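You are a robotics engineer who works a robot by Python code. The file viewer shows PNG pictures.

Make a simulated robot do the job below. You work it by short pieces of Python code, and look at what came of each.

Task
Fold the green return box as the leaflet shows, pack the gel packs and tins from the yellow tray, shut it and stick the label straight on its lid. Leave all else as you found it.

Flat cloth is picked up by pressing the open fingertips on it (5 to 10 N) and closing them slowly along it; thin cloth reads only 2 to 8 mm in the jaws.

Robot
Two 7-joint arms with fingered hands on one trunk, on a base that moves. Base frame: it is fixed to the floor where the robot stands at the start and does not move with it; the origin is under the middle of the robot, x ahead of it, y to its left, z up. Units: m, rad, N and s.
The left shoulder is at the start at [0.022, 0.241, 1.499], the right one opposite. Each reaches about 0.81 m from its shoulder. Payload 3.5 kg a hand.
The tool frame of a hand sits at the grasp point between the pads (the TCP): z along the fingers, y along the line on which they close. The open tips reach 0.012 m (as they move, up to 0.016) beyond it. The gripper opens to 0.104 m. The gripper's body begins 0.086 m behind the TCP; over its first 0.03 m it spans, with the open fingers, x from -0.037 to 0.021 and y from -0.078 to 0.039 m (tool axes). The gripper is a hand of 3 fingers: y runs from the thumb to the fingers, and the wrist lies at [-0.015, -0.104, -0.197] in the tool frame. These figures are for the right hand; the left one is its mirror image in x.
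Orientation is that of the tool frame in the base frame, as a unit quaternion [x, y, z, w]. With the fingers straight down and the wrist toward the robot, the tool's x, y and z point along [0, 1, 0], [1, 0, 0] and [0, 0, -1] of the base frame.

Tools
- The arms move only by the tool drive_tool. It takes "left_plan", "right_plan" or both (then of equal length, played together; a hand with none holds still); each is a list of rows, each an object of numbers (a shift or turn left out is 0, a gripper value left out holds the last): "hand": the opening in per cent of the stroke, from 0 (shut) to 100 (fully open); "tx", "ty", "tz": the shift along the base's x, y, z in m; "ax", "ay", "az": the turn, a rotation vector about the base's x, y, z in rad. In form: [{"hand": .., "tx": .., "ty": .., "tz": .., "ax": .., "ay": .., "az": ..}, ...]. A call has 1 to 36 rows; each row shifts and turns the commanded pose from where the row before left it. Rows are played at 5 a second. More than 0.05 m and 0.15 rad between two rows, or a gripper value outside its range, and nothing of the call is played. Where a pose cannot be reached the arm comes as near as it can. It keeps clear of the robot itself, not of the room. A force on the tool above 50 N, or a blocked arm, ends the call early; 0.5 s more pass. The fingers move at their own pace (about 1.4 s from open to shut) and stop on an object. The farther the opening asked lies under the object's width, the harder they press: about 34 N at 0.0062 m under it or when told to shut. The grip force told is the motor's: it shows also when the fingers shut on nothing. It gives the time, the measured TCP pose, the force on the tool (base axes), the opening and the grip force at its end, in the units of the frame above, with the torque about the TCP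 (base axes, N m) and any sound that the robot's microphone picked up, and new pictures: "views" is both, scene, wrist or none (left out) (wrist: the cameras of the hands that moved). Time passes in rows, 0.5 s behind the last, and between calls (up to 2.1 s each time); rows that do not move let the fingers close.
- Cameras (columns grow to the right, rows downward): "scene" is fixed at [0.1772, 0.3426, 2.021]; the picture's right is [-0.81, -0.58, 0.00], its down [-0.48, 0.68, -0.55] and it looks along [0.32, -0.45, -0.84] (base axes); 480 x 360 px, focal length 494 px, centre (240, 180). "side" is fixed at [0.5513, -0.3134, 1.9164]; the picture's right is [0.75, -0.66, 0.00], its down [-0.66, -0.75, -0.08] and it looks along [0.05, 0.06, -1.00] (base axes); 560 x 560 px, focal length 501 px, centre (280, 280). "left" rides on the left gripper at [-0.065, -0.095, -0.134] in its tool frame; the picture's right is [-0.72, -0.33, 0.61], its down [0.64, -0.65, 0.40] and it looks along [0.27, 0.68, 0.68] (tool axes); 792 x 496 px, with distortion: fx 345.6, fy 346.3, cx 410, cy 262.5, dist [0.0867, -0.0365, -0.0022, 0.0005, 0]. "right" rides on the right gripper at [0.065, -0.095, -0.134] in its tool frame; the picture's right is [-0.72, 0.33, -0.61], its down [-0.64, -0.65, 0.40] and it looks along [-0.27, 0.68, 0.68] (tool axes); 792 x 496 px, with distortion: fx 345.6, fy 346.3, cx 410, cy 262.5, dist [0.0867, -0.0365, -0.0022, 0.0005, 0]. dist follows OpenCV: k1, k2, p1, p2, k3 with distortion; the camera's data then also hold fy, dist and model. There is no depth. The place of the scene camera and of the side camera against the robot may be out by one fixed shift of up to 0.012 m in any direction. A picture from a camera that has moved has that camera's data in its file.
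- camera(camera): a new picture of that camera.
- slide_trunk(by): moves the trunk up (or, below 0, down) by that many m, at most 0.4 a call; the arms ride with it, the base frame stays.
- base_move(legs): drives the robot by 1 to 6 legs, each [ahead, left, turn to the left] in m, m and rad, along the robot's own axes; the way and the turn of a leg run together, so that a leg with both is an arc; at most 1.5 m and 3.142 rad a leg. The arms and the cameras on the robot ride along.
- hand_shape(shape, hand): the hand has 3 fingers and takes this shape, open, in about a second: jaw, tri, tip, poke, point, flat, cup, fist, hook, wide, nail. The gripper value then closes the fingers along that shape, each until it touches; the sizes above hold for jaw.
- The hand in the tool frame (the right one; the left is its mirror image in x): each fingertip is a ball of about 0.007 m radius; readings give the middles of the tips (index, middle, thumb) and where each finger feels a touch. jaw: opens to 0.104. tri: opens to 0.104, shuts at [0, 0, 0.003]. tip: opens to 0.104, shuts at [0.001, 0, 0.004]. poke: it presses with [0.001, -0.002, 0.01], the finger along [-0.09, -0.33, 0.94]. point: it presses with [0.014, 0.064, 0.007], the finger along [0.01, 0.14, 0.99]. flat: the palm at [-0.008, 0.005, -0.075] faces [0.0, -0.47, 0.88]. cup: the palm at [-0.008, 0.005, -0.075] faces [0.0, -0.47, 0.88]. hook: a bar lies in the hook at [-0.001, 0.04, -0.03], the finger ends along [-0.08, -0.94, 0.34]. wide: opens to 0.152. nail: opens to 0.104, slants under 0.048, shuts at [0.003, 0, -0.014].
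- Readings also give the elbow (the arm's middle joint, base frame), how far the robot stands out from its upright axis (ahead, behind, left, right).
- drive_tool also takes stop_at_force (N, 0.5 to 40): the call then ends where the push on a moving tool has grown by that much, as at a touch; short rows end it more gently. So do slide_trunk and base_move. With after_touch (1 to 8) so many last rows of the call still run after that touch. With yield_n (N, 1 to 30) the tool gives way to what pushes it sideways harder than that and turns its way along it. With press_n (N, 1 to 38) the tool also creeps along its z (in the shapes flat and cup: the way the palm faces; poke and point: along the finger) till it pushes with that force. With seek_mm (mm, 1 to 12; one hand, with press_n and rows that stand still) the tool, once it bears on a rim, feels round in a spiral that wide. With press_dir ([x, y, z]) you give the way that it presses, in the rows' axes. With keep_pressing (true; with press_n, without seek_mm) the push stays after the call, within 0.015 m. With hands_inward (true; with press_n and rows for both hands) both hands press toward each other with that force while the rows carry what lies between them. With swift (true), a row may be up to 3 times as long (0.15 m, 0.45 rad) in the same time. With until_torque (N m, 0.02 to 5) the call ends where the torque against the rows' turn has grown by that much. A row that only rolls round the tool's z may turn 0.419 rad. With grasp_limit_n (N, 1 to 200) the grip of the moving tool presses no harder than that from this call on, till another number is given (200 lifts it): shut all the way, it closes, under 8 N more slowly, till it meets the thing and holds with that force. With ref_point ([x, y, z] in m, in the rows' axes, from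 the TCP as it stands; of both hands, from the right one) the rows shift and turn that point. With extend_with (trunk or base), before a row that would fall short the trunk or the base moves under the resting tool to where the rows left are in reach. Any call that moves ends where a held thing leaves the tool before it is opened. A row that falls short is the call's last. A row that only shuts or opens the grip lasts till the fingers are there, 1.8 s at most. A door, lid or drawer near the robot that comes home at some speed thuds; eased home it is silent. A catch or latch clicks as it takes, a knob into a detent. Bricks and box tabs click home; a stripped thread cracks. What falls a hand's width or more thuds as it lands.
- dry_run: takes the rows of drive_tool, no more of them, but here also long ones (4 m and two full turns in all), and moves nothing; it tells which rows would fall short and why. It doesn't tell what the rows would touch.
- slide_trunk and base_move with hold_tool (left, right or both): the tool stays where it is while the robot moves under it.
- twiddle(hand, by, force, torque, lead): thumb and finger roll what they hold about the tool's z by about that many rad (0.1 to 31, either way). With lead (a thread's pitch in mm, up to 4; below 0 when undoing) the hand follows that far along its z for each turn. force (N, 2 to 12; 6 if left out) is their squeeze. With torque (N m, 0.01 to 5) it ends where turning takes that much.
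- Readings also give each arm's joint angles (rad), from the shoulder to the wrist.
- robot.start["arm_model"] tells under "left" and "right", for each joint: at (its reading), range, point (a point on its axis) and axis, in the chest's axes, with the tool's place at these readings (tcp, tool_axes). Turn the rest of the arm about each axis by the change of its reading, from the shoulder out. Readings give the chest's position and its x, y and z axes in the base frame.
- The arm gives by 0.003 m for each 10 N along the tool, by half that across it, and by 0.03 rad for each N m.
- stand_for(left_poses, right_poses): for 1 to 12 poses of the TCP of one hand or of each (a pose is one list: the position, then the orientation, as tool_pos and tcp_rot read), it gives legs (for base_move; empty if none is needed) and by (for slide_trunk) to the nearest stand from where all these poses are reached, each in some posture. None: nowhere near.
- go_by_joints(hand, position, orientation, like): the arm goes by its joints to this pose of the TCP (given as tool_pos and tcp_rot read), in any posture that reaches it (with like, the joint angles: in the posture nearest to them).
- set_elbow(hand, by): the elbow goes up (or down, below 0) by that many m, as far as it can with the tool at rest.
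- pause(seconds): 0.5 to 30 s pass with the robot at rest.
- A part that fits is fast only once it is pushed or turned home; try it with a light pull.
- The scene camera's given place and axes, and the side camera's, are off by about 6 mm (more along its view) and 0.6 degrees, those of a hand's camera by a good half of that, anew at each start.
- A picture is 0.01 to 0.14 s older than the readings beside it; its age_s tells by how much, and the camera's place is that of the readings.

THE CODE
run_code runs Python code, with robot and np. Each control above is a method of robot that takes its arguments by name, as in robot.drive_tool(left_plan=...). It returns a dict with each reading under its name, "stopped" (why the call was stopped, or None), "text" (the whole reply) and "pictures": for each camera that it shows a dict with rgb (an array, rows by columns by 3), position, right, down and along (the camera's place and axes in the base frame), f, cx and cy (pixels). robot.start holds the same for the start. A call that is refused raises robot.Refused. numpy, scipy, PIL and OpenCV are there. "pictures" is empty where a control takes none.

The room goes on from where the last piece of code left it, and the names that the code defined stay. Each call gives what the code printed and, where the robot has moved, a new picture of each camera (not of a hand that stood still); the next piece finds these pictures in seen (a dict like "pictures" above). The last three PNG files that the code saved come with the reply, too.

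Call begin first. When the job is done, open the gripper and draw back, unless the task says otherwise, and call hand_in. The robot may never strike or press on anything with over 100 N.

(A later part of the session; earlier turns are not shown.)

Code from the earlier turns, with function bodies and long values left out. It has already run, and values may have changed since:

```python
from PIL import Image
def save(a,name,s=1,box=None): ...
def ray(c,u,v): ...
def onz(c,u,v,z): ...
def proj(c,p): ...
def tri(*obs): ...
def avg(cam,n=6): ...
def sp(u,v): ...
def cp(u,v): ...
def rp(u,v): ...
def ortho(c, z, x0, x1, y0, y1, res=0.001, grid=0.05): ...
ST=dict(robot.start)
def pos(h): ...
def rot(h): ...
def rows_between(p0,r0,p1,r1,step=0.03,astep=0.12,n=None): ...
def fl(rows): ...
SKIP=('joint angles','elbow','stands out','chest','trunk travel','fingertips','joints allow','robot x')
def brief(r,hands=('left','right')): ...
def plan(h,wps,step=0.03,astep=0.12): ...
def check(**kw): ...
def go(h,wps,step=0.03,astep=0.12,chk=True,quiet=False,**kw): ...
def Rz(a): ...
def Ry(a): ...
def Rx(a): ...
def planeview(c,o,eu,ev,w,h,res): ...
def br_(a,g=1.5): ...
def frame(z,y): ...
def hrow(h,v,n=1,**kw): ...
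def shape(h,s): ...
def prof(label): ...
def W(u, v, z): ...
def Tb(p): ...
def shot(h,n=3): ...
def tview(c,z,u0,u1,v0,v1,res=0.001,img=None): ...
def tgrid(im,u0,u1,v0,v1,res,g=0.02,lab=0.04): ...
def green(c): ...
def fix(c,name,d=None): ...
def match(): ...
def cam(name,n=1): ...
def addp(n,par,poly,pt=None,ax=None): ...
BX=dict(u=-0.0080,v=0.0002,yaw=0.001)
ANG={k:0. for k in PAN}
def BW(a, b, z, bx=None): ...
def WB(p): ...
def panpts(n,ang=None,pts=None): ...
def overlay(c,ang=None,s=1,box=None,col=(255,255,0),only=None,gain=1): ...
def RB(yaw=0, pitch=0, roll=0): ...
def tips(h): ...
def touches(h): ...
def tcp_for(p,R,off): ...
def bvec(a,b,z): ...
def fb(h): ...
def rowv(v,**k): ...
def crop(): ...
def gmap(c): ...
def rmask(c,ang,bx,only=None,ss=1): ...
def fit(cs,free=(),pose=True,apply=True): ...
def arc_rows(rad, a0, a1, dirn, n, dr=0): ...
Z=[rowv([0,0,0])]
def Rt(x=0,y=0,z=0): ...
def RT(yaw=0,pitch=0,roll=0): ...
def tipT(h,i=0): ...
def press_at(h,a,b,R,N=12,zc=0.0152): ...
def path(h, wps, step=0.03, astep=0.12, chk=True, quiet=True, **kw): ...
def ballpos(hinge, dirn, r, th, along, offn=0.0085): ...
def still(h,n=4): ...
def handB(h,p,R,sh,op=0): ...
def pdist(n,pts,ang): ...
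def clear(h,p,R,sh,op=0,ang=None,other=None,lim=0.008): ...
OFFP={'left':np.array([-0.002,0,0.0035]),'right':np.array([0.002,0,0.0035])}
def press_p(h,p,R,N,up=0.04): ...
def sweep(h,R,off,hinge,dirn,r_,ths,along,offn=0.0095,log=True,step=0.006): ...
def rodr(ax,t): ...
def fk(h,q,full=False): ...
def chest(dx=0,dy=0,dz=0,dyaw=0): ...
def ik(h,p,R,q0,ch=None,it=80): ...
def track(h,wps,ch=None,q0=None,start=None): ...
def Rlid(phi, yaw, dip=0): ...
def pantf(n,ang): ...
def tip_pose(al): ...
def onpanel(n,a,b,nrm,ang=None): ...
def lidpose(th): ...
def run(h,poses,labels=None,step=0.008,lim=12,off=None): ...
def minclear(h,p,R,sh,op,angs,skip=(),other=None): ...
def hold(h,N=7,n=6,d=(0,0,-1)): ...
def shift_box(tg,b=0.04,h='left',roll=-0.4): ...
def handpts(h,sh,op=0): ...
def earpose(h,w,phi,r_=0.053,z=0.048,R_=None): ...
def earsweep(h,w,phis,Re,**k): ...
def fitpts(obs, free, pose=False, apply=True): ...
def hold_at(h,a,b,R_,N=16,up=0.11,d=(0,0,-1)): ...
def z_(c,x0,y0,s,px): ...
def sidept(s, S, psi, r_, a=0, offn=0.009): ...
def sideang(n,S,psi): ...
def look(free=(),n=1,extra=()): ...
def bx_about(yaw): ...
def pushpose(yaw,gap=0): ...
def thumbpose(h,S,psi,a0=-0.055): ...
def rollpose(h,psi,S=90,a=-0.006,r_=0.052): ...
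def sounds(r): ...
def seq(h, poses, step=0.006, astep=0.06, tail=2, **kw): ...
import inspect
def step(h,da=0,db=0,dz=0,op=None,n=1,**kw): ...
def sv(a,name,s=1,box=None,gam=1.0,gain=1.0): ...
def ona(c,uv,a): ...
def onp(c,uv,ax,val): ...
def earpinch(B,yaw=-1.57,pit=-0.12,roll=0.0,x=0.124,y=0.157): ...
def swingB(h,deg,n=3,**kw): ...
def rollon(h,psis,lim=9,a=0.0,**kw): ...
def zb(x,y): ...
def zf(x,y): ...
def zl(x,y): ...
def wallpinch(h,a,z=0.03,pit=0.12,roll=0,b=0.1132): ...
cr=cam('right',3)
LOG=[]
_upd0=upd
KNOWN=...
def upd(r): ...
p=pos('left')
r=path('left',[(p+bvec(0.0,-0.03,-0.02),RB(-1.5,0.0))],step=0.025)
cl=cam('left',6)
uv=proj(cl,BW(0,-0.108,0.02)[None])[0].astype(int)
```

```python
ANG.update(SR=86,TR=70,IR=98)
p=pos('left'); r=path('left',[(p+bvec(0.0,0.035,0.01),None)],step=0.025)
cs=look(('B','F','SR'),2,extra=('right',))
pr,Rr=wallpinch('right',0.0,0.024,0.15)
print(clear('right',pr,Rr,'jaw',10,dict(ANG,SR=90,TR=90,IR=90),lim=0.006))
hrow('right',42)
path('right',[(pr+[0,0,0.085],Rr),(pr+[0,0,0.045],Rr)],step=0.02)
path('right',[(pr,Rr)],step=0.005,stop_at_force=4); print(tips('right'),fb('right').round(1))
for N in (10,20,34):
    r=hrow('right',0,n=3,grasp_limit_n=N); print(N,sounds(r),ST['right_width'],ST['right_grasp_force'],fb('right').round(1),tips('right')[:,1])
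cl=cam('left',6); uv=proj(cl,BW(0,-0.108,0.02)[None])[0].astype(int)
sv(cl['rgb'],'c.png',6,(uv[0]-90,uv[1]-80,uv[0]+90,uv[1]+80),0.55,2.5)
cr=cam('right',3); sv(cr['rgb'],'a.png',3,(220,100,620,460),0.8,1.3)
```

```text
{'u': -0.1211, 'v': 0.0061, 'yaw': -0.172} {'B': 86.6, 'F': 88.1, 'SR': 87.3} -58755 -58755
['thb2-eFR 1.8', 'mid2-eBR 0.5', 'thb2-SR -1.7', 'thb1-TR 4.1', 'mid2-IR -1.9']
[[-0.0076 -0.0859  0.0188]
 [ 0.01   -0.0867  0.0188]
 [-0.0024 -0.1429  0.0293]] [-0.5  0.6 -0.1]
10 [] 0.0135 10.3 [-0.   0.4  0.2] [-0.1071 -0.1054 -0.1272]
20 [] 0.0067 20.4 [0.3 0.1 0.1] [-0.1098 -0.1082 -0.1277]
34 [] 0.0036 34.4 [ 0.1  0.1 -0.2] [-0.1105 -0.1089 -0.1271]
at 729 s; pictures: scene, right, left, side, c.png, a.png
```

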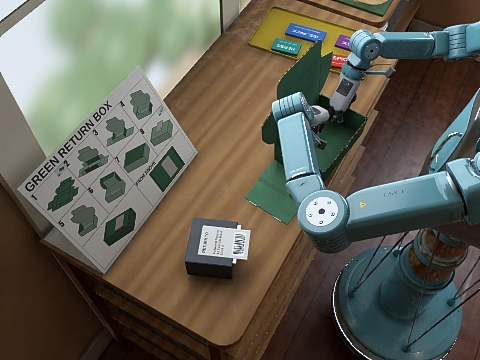

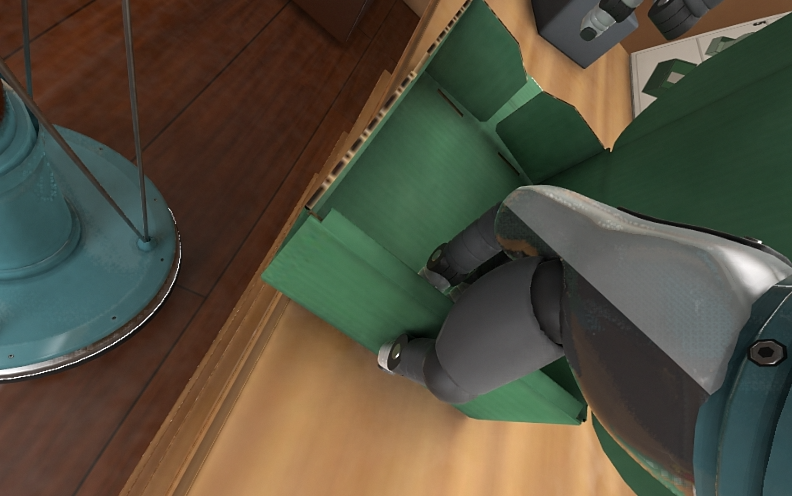

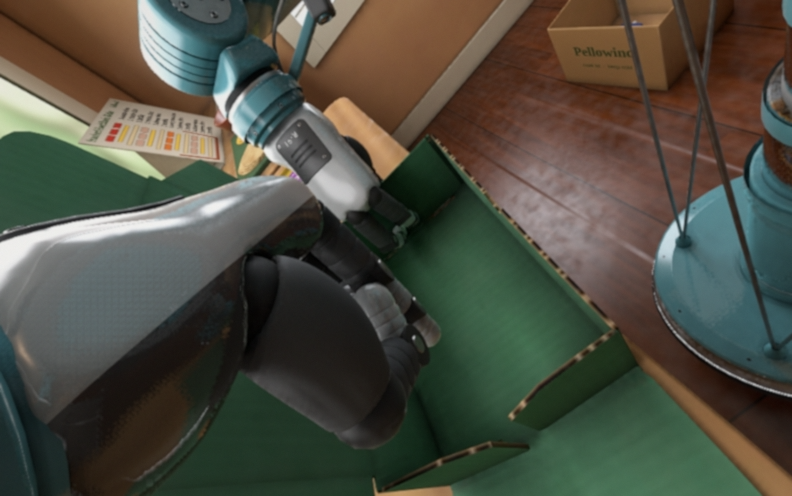

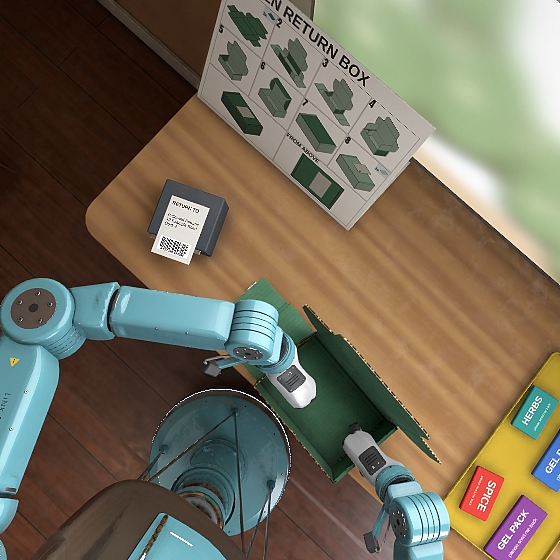

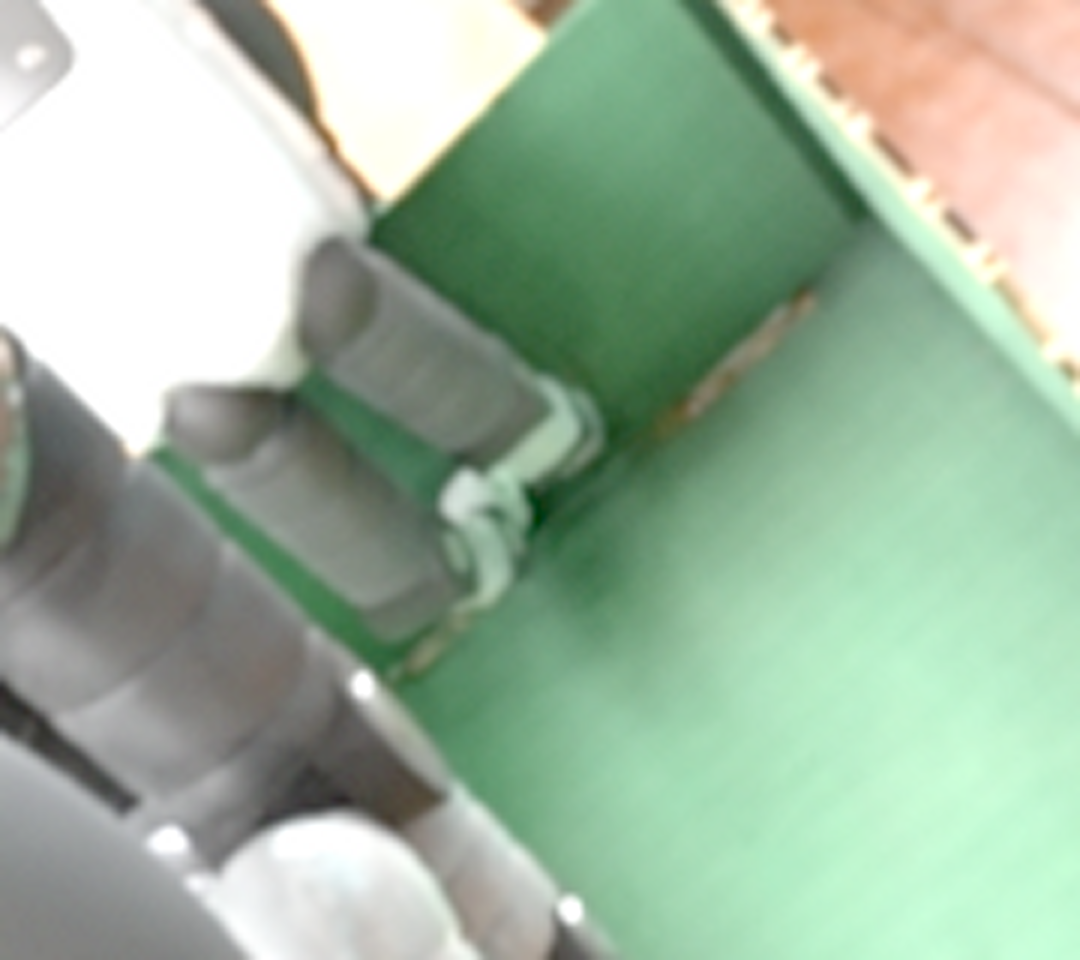

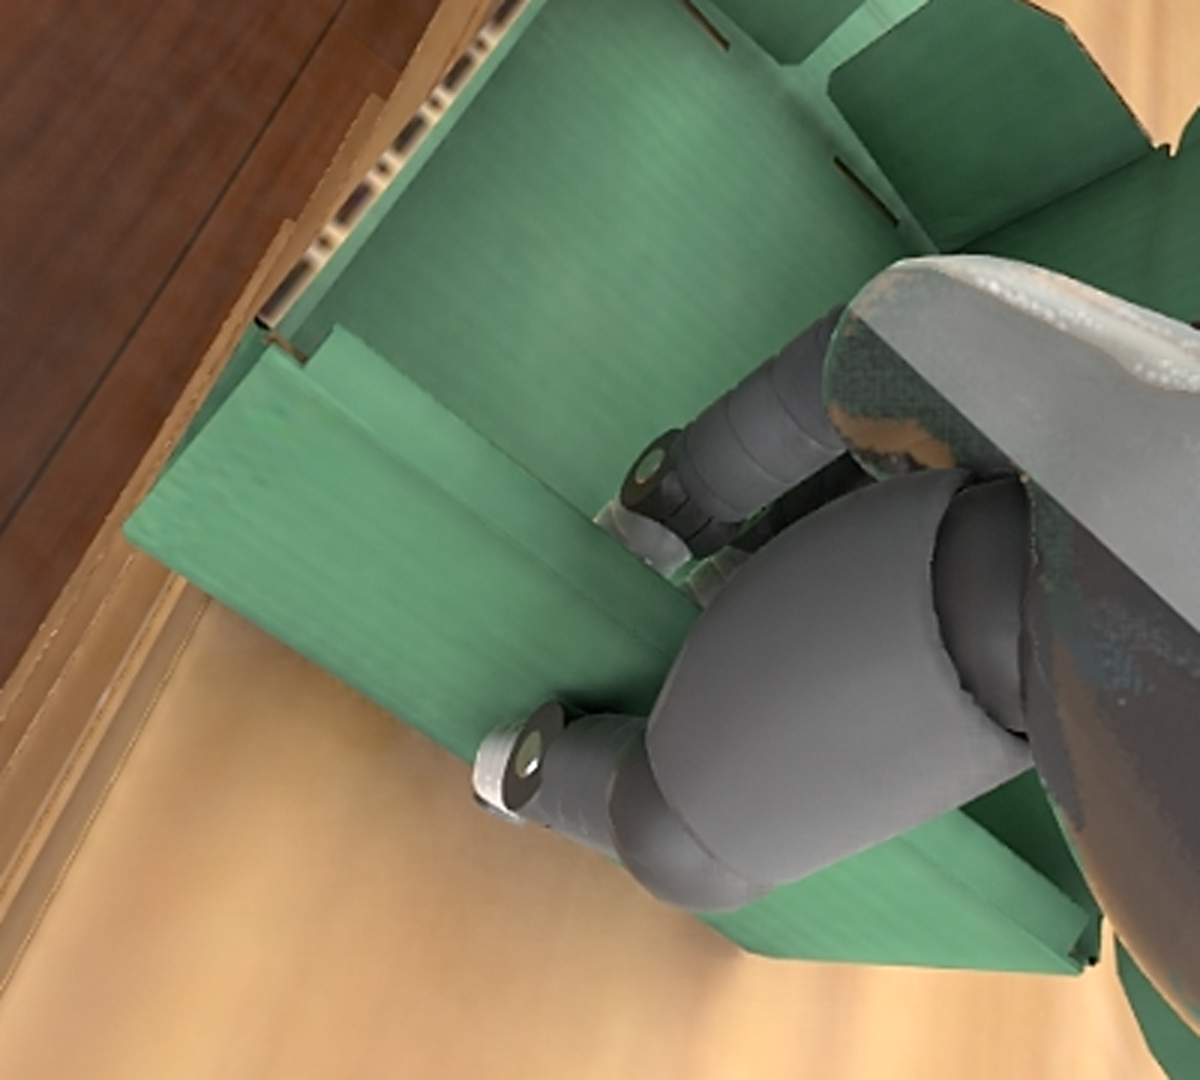

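```python
r=hrow('right',42,n=4,grasp_limit_n=200); print(sounds(r),ST['right_width'],ST.get('right_touch'),fb('right').round(1))
r=upd(robot.pause(seconds=2))
p=pos('right'); r=path('right',[(p+[0,0,0.08],None),(p+[0,0,0.11]+bvec(-0.03,-0.05,0),None)],step=0.02)
cl=cam('left',6); uv=proj(cl,BW(0,-0.108,0.02)[None])[0].astype(int)
sv(cl['rgb'],'c.png',6,(uv[0]-90,uv[1]-80,uv[0]+90,uv[1]+80),0.55,2.5)
cr=cam('right',3); sv(cr['rgb'],'a.png',4,(260,140,520,400),0.8,1.3)
```

```text
[] 0.0406 None [0.1 0.1 0. ]
at 736 s; pictures: scene, right, side, c.png, a.png
```

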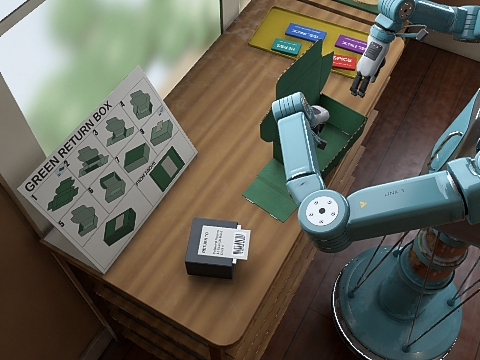

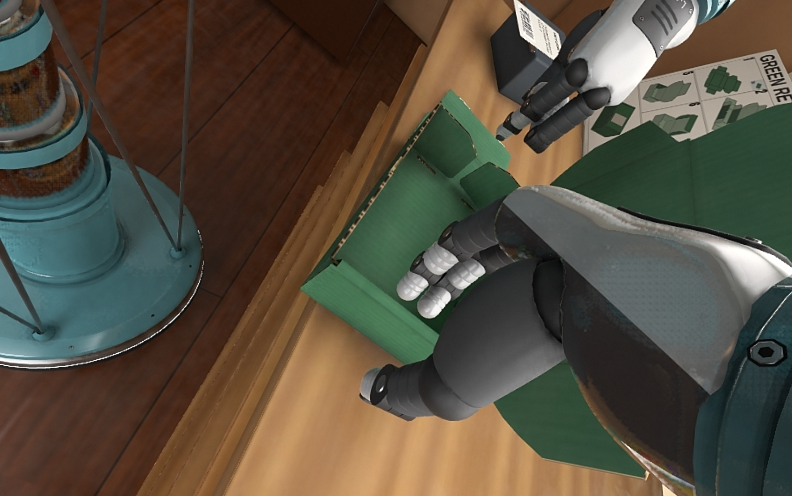

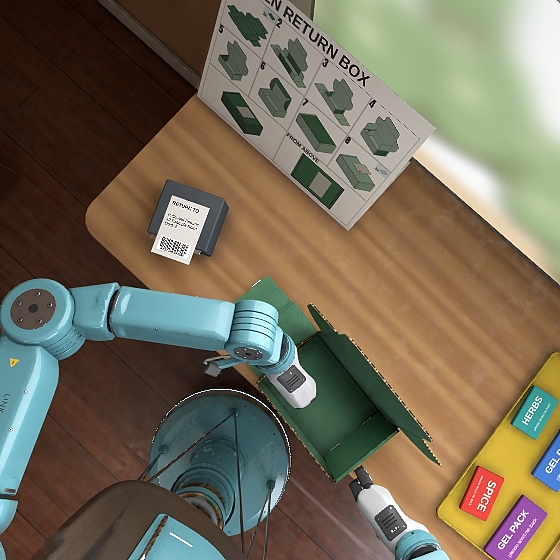

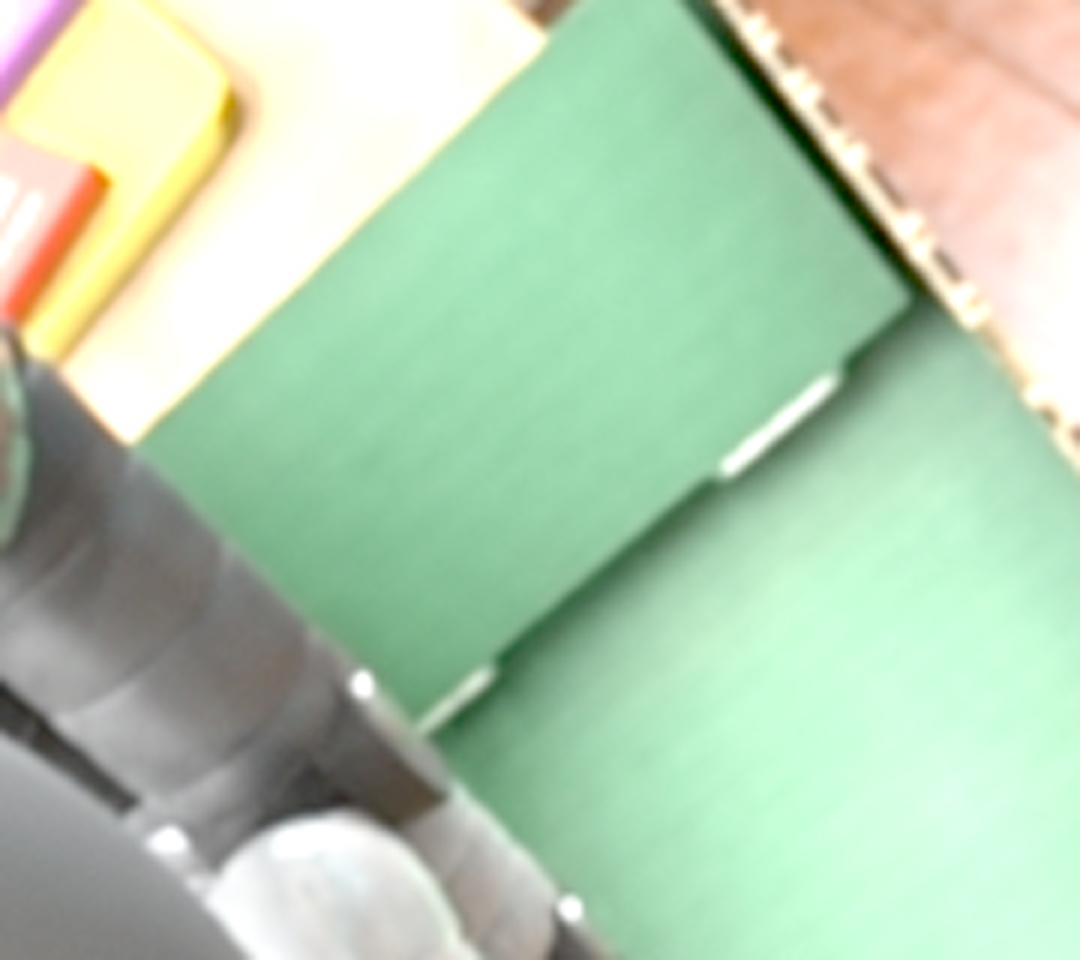

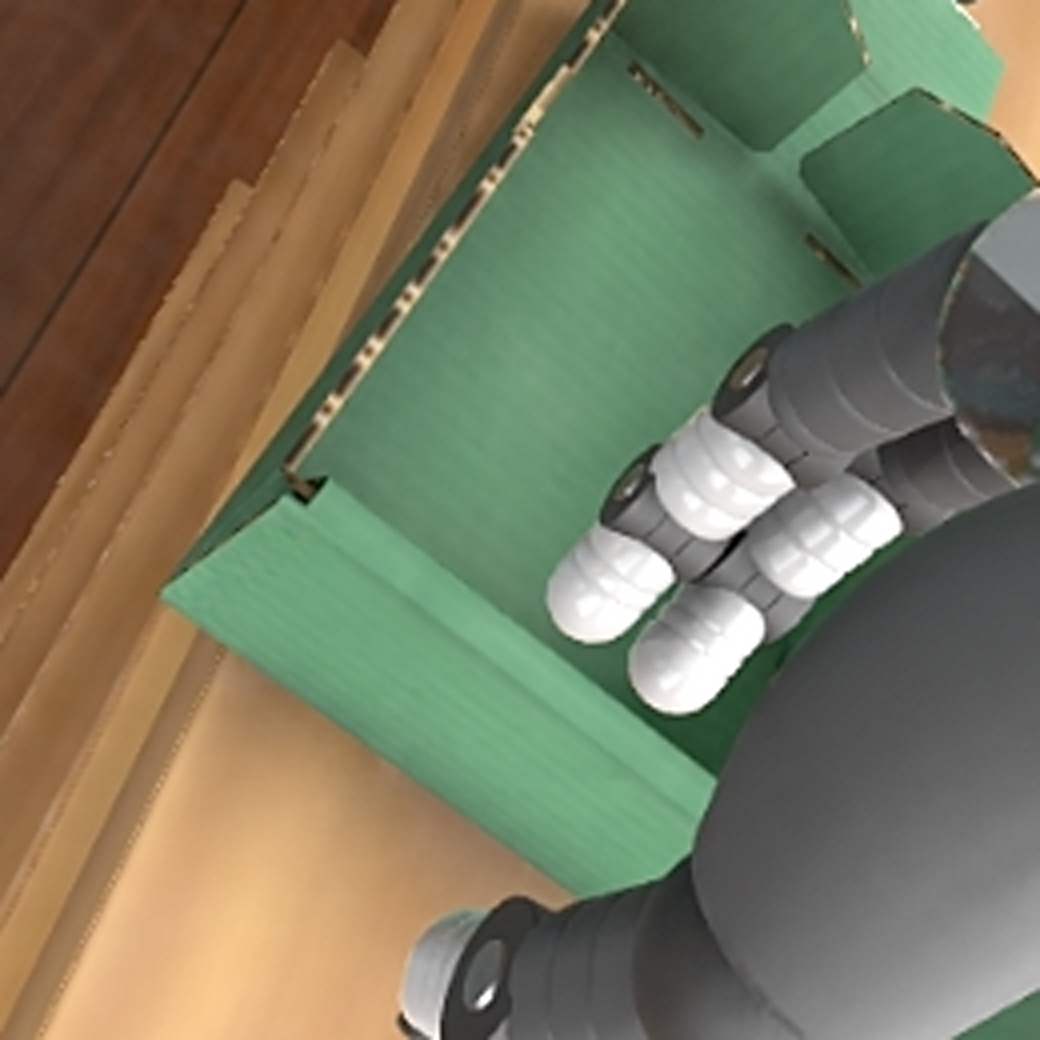

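```python
shape('right','flat'); print(ST['right_fingertips'],ST['right_width'])
ANG.update(SR=86,TR=70,IR=98)
cs=look(('B','F','SR'),2,extra=('right','left'))
cr=cam('right',1); sv(cr['rgb'],'a.png',1.5)
```

```text
[[0.0106, 0.0938, -0.0222], [-0.0103, 0.0999, -0.0132], [0.0481, 0.0519, -0.0441]] 0.096
{'u': -0.1225, 'v': -0.0015, 'yaw': -0.1511} {'B': 86.2, 'F': 89.0, 'SR': 89.8} -151594 -151594
at 737 s; pictures: scene, right, side, a.png
```

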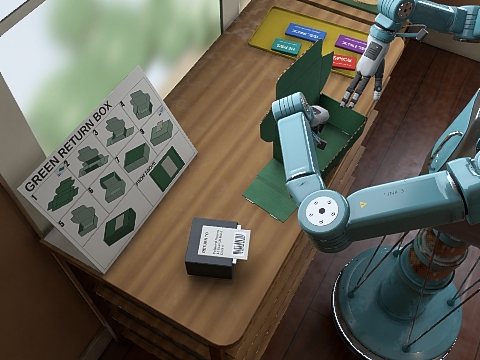

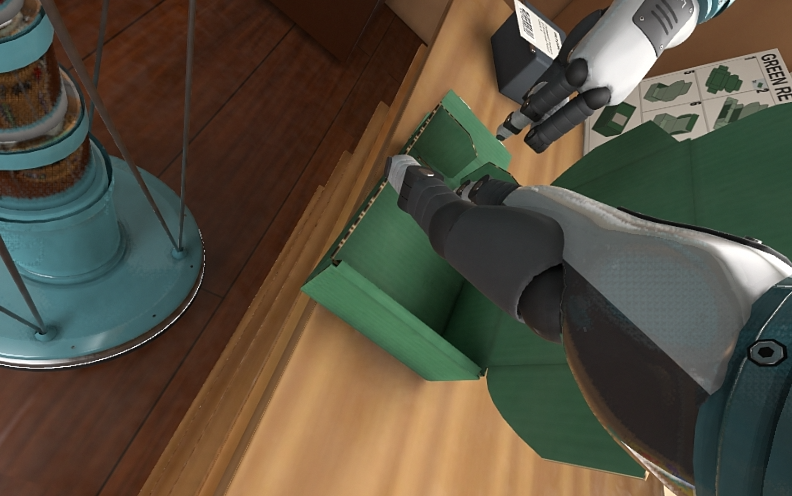

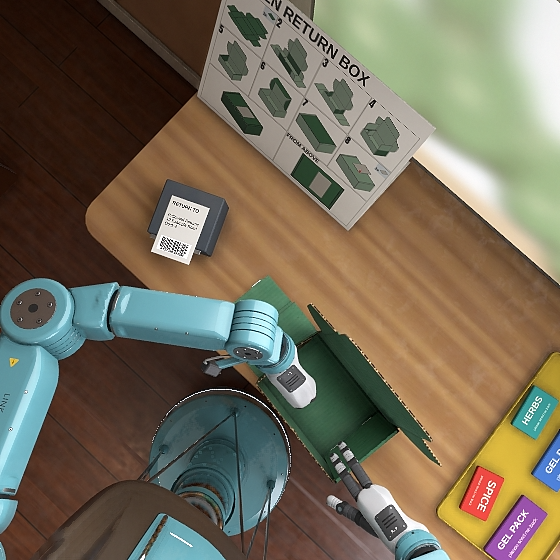

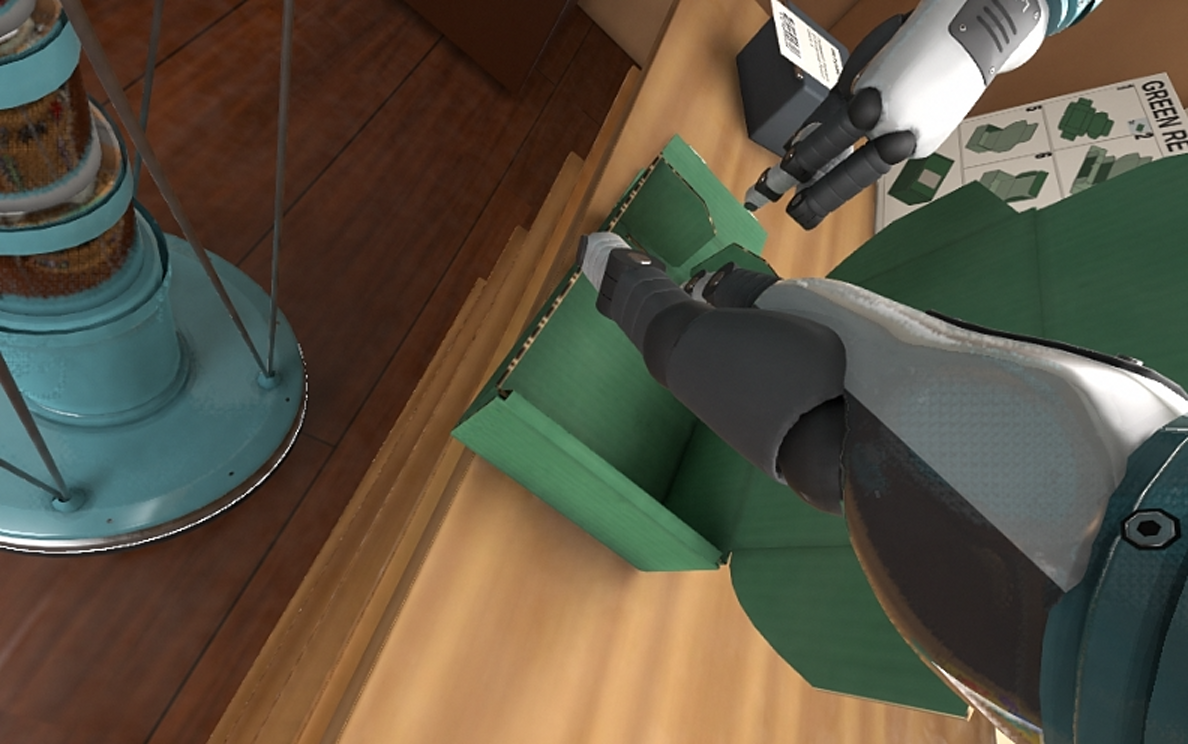

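```python
def flatpose(h,a,b,z,pit=-0.45,roll=0.0):
    s=1 if h=='left' else -1; R_=RB(-s*1.57,pit,roll)
    return tcp_for(BW(a,b,z),R_,[0.010*s,0.0794,-0.0275]),R_
for rl in (-0.15,0,0.15):
    p,R_=flatpose('right',0.008,-0.11,0.085,roll=rl)
    print(rl,[WB(p+R_.apply(t)).round(3).tolist() for t in ST['right_fingertips']],WB(p+R_.apply([-0.015,-0.104,-0.197])).round(3))
track('right',[(p+[0,0,0.04],R_),(p,R_)])
```

```text
-0.15 [[-0.013, -0.095, 0.083], [0.009, -0.085, 0.081], [-0.05, -0.142, 0.079]] [ 0.002 -0.349  0.158]
0 [[-0.013, -0.095, 0.086], [0.008, -0.085, 0.081], [-0.05, -0.142, 0.088]] [ 0.013 -0.349  0.158]
0.15 [[-0.012, -0.095, 0.09], [0.008, -0.085, 0.081], [-0.049, -0.142, 0.097]] [ 0.024 -0.349  0.156]
  err 0.000 [ 0.29  0.63 -0.32  1.57  1.73 -1.29 -1.2 ] elbow [-0.43 -0.41  1.11]
  err 0.000 [ 0.28  0.58 -0.35  1.44  1.72 -1.28 -1.33] elbow [-0.43 -0.39  1.1 ]
at 737 s; pictures: none, as the robot has not moved
```

```python
p,R_=flatpose('right',0.008,-0.112,0.085,roll=-0.08)
path('right',[(p+[0,0,0.05],R_),(p+[0,0,0.012],R_)],step=0.02)
path('right',[(p-[0,0,0.012],R_)],step=0.002,stop_at_force=2); print(tips('right'))
ims=[]
for N in (5,10,15):
    r=upd(robot.drive_tool(right_plan=Z*7,press_n=N,press_dir=[0,0,-1])); print(N,sounds(r),r['stopped'],tips('right')[1],fb('right').round(1),ST.get('right_touch'))
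    cl=cam('left',3); uv=proj(cl,BW(0,-0.108,0.03)[None])[0].astype(int)
    ims.append(sv(cl['rgb'],None,3,(uv[0]-90,uv[1]-100,uv[0]+90,uv[1]+80),0.55,2.5))
    if sounds(r): break
Image.fromarray(np.hstack(ims)).save('c.png')
```

```text
[[-0.0135 -0.0944  0.0788]
 [ 0.0082 -0.0836  0.0793]
 [-0.045  -0.1398  0.0774]]
5 [] None [ 0.0081 -0.0846  0.0781] [0.2 0.1 3.8] [[0.012, 0.0824, -0.0342], None, None]
10 [] None [ 0.0093 -0.0849  0.0777] [-0.1  0.7  8.2] [[0.0112, 0.0817, -0.0344], None, None]
15 [] None [ 0.0084 -0.0825  0.0759] [-0.7  1.2 13.5] [[0.0118, 0.0823, -0.0361], None, None]
at 748 s; pictures: scene, right, side, c.png
```

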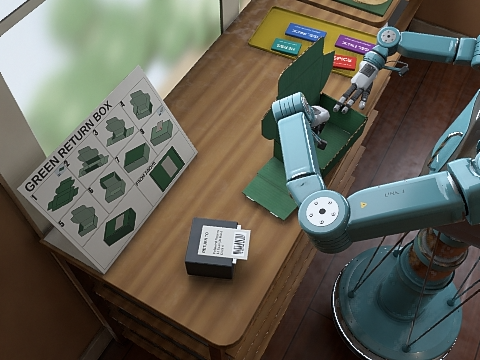

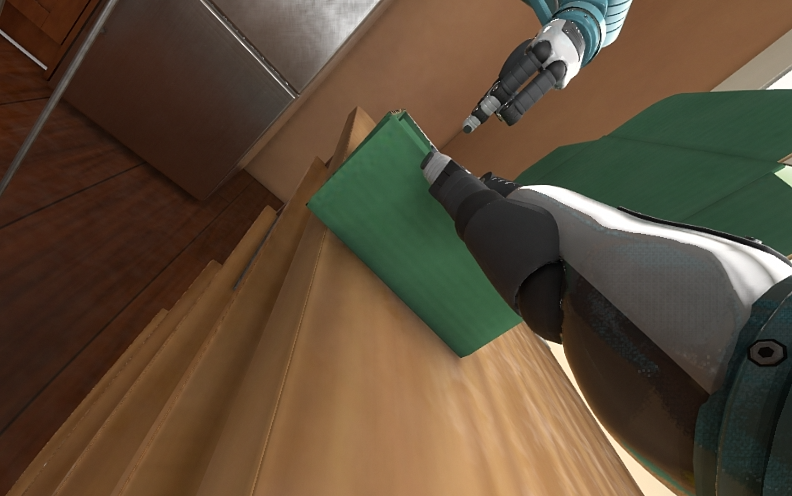

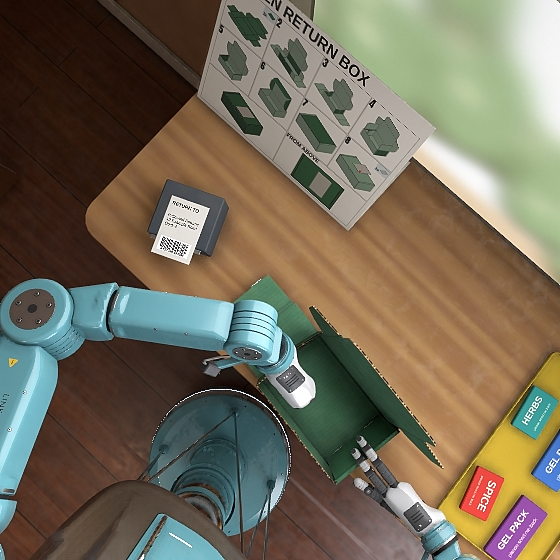

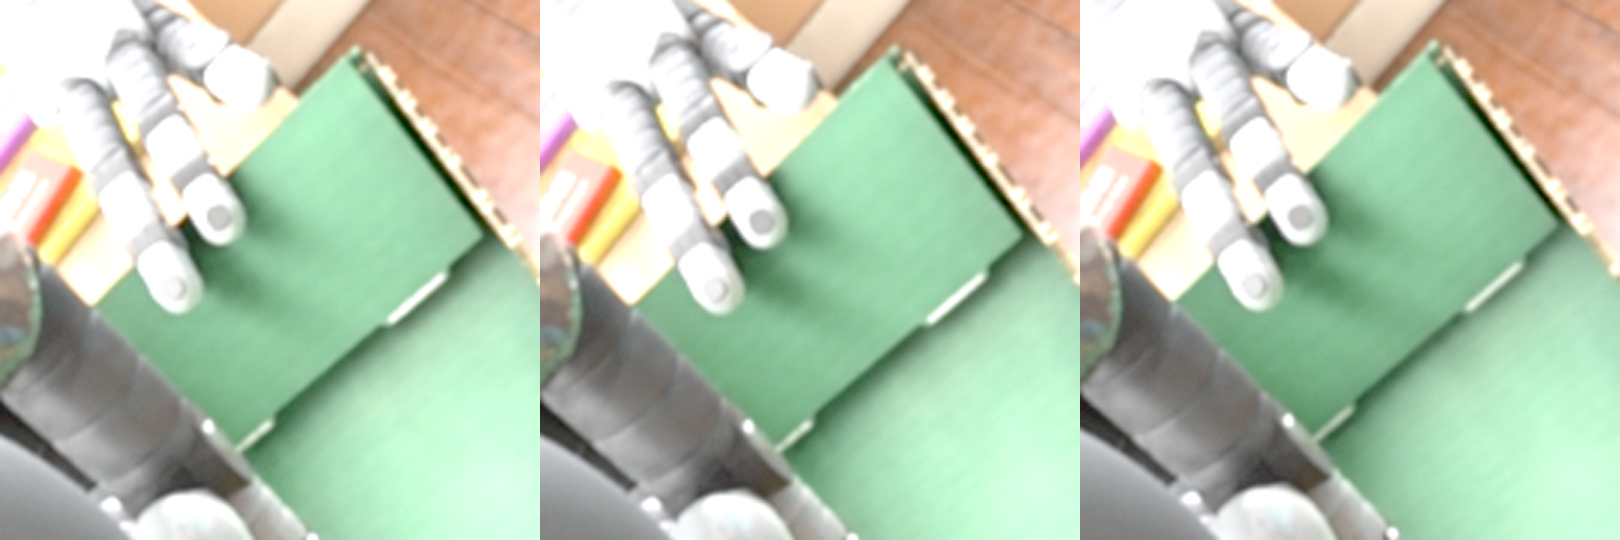

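```python
print(WB(pos('right')+rot('right').apply(ST['right_touch'][0])))
cr=cam('right',5); sv(cr['rgb'],'a.png',10,(360,95,470,195),0.7,1.4); print(WB(cr['position']))
cl=cam('left',5); sv(cl['rgb'],'c.png',10,(400,120,510,230),0.7,1.6); print(WB(cl['position']))
cs=look(('B','F','SR'),2)
```

```text
[-0.0132 -0.1114  0.0783]
[-0.0731 -0.3195  0.0823]
[-0.0872  0.1733  0.2539]
{'u': -0.1213, 'v': -0.0085, 'yaw': -0.1531} {'B': 86.4, 'F': 86.3, 'SR': 95.0} -18445 -18445
at 748 s; pictures: a.png, c.png
```

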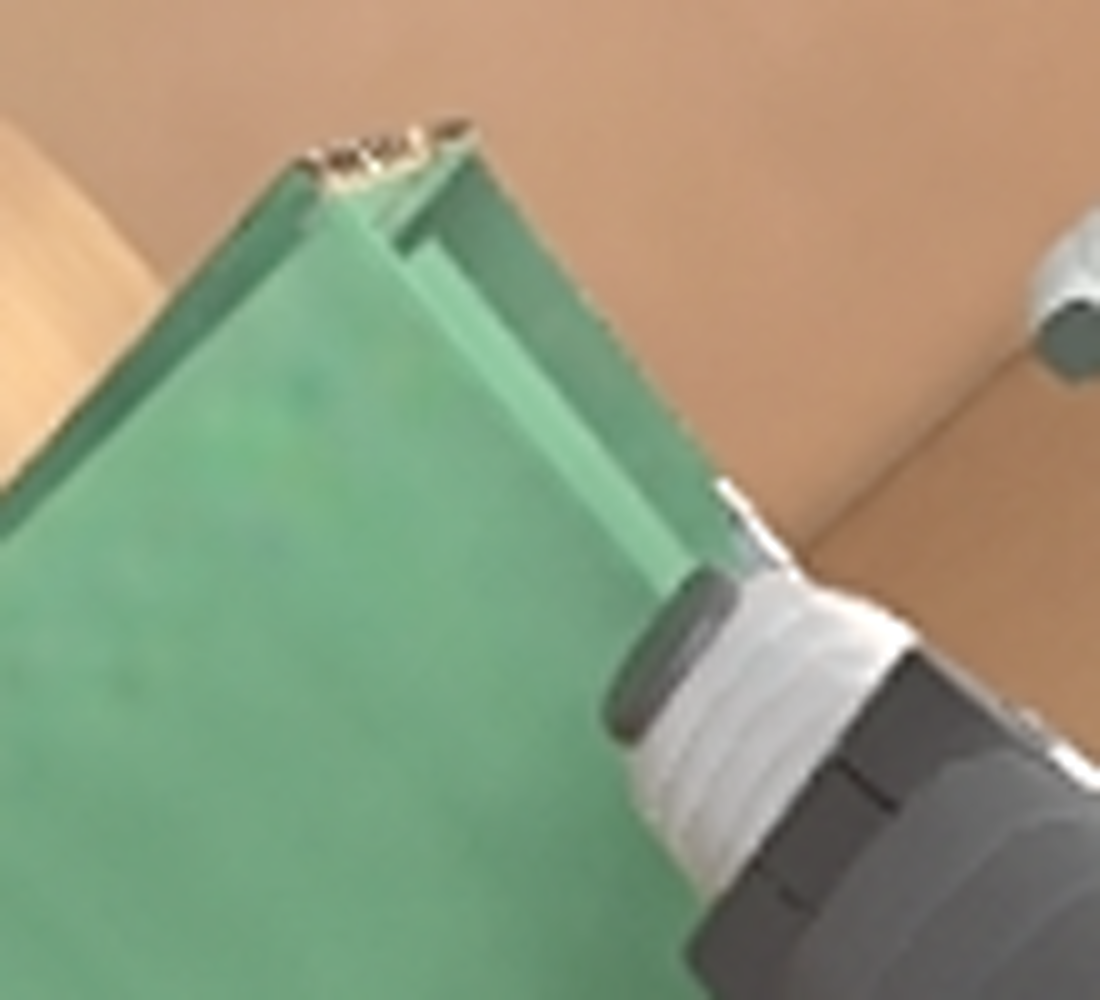

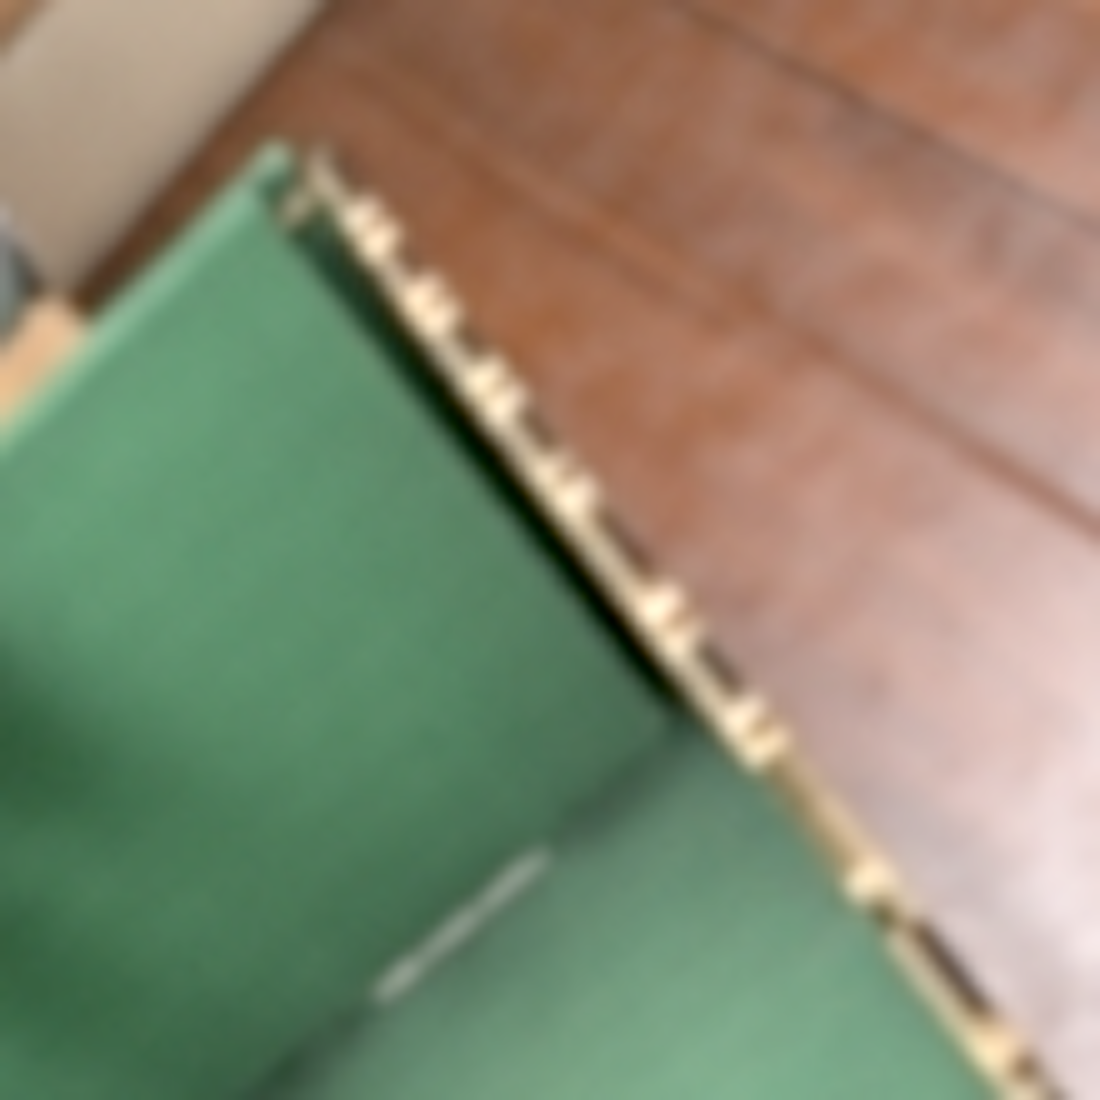

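```python
BX.update(u=-0.1222,v=-0.004,yaw=-0.152); ANG.update(SR=90,F=88.5,TR=78,IR=92)
cs=look(('B',),2,extra=('right','left'))
def flatB(h):
    s=-1 if h=='left' else 1
    kn=np.array([[0.008*s,0.028,-0.068],[-0.012*s,0.028,-0.068],[0.01*s,-0.02,-0.09]]); P_=[];R_=[]
    for t,k in zip(np.array(ST[h+'_fingertips']),kn):
        for f in np.linspace(0,1,8): P_.append(t+(k-t)*f); R_.append(0.0075+0.003*f)
    return WB(pos(h)+rot(h).apply(np.array(P_))),np.array(R_),np.array(['fl']*len(R_))
oth=flatB('right')
for a in (0.045,0.035,-0.05):
  for yaw,pit,rl in ((-1.3,-0.55,0),(-1.4,-0.62,0),(-1.57,-0.6,0),(-1.2,-0.6,-0.2)):
    R_=RB(yaw,pit,rl); p=tcp_for(BW(a,-0.101,0.02),R_,OFFP['left'])
    print(a,yaw,pit,rl,clear('left',p,R_,'poke',0,dict(ANG,TR=90,IR=90),oth,lim=0.005))
save(overlay(cs[0],s=3,box=(190,250,460,520)),'b.png')
```

```text
{'u': -0.1241, 'v': -0.0051, 'yaw': -0.1603} {'B': 86.4} -140718 -140718
0.045 -1.3 -0.55 0 ['cam-F 1.8', 'mid0-B 4.3', 'mid0-lid 4.7', 'mid0-eBR -1.1', 'mid0-SR 2.1', 'mid0-TR -3.0', 'mid0-IR -4.4', 'idx0-OTHER.fl 8.6']
0.045 -1.4 -0.62 0 ['wrist-lid -5.7', 'wrist-eBL -4.0', 'wrist-wL -5.5', 'mid0-eBR 0.4', 'mid0-SR 3.7', 'mid0-TR -1.9', 'mid0-IR -2.8', 'idx0-OTHER.fl 9.2']
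0.045 -1.57 -0.6 0 ['wrist-B -1.7', 'wrist-lid -39.7', 'wrist-eBL -0.7', 'wrist-wL -38.5', 'mid0-eBR -3.5', 'mid0-SR -0.2', 'mid0-TR -5.0', 'mid0-IR -6.7', 'idx0-OTHER.fl 11.7']
0.045 -1.2 -0.6 -0.2 ['cam-F 3.3', 'mid0-B -4.0', 'mid0-lid -3.6', 'wrist-eBL 0.5', 'idx2-eBR 3.5', 'idx2-IR 0.5', 'mid0-wR 3.7', 'idx0-OTHER.fl 17.9']
0.035 -1.3 -0.55 0 ['cam-F -4.2', 'mid0-eBR -1.3', 'mid0-SR 2.1', 'mid0-TR -3.0', 'mid0-IR -4.4', 'idx0-OTHER.fl -1.3']
0.035 -1.4 -0.62 0 ['cam-F -1.2', 'wrist-lid 4.2', 'wrist-eBL -2.0', 'wrist-wL 4.4', 'mid0-eBR 0.2', 'mid0-SR 3.7', 'mid0-TR -1.9', 'mid0-IR -2.8', 'idx0-OTHER.fl -0.5']
0.035 -1.57 -0.6 0 ['wrist-B 1.9', 'wrist-lid -29.7', 'wrist-eBL -0.4', 'wrist-wL -28.9', 'mid0-eBR -3.7', 'mid0-SR -0.2', 'mid0-TR -5.0', 'mid0-IR -6.7', 'idx0-OTHER.fl 1.9']
0.035 -1.2 -0.6 -0.2 ['cam-F -1.6', 'wrist-eFL 3.2', 'wrist-eBL 4.4', 'idx2-eBR 3.3', 'idx2-IR 0.5', 'idx0-OTHER.fl 8.1']
-0.05 -1.3 -0.55 0 ['thb0-F -13.1', 'mid0-eFR -0.9', 'mid0-SR 2.1', 'mid0-TR -3.0', 'mid0-IR -4.4', 'mid0-OTHER.fl 4.9']
-0.05 -1.4 -0.62 0 ['wrist-F -8.5', 'wrist-eFL -5.2', 'mid0-eFR 0.7', 'mid0-SR 3.7', 'mid0-TR -1.9', 'mid0-IR -2.8', 'mid0-OTHER.fl 5.7']
-0.05 -1.57 -0.6 0 ['wrist-eFL 1.1', 'mid0-eFR -3.2', 'mid0-SR -0.2', 'mid0-TR -5.0', 'mid0-IR -6.7', 'mid0-OTHER.fl 5.0']
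-0.05 -1.2 -0.6 -0.2 ['thb0-F -13.8', 'wrist-eFL -5.3', 'idx2-eFR 4.0', 'idx2-IR 0.5', 'mid0-OTHER.fl -4.0']
at 748 s; pictures: b.png
```

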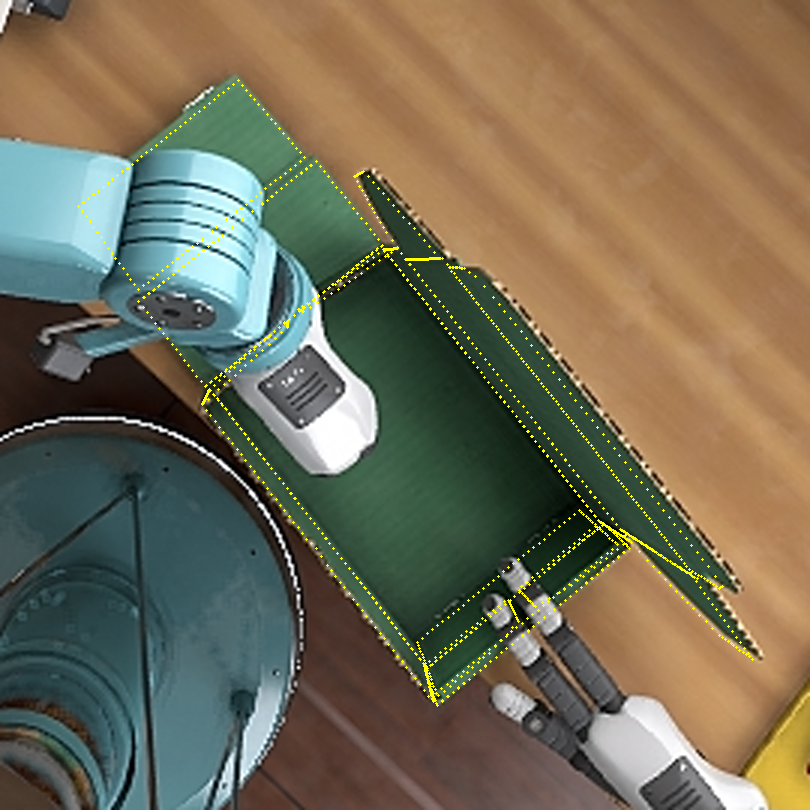

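```python
ims=[]
for N in (20,25):
    r=upd(robot.drive_tool(right_plan=Z*7,press_n=N,press_dir=[0,0,-1],keep_pressing=True)); print(N,sounds(r),r['stopped'],tips('right')[:2],fb('right').round(1),ST.get('right_touch'))
    cl=cam('left',3); uv=proj(cl,BW(0,-0.108,0.03)[None])[0].astype(int)
    ims.append(sv(cl['rgb'],None,4,(uv[0]-90,uv[1]-100,uv[0]+90,uv[1]+80),0.55,2.5))
    if sounds(r): break
Image.fromarray(np.hstack(ims)).save('c.png')
cr=cam('right',5); sv(cr['rgb'],'a.png',10,(360,85,470,185),0.7,1.4); print(WB(cr['position']))
```

```text
20 [] None [[-0.0119 -0.0904  0.0742]
 [ 0.0109 -0.0792  0.075 ]] [-1.2  1.8 17.9] [[0.0119, 0.0813, -0.0359], [-0.0106, 0.082, -0.0341], None]
25 [] None [[-0.0122 -0.0895  0.0734]
 [ 0.012  -0.0792  0.0733]] [-1.1  2.1 23.7] [[0.011, 0.0823, -0.0359], [-0.0101, 0.081, -0.0337], None]
[-0.0675 -0.3169  0.0768]
at 752 s; pictures: scene, right, side, c.png, a.png
```

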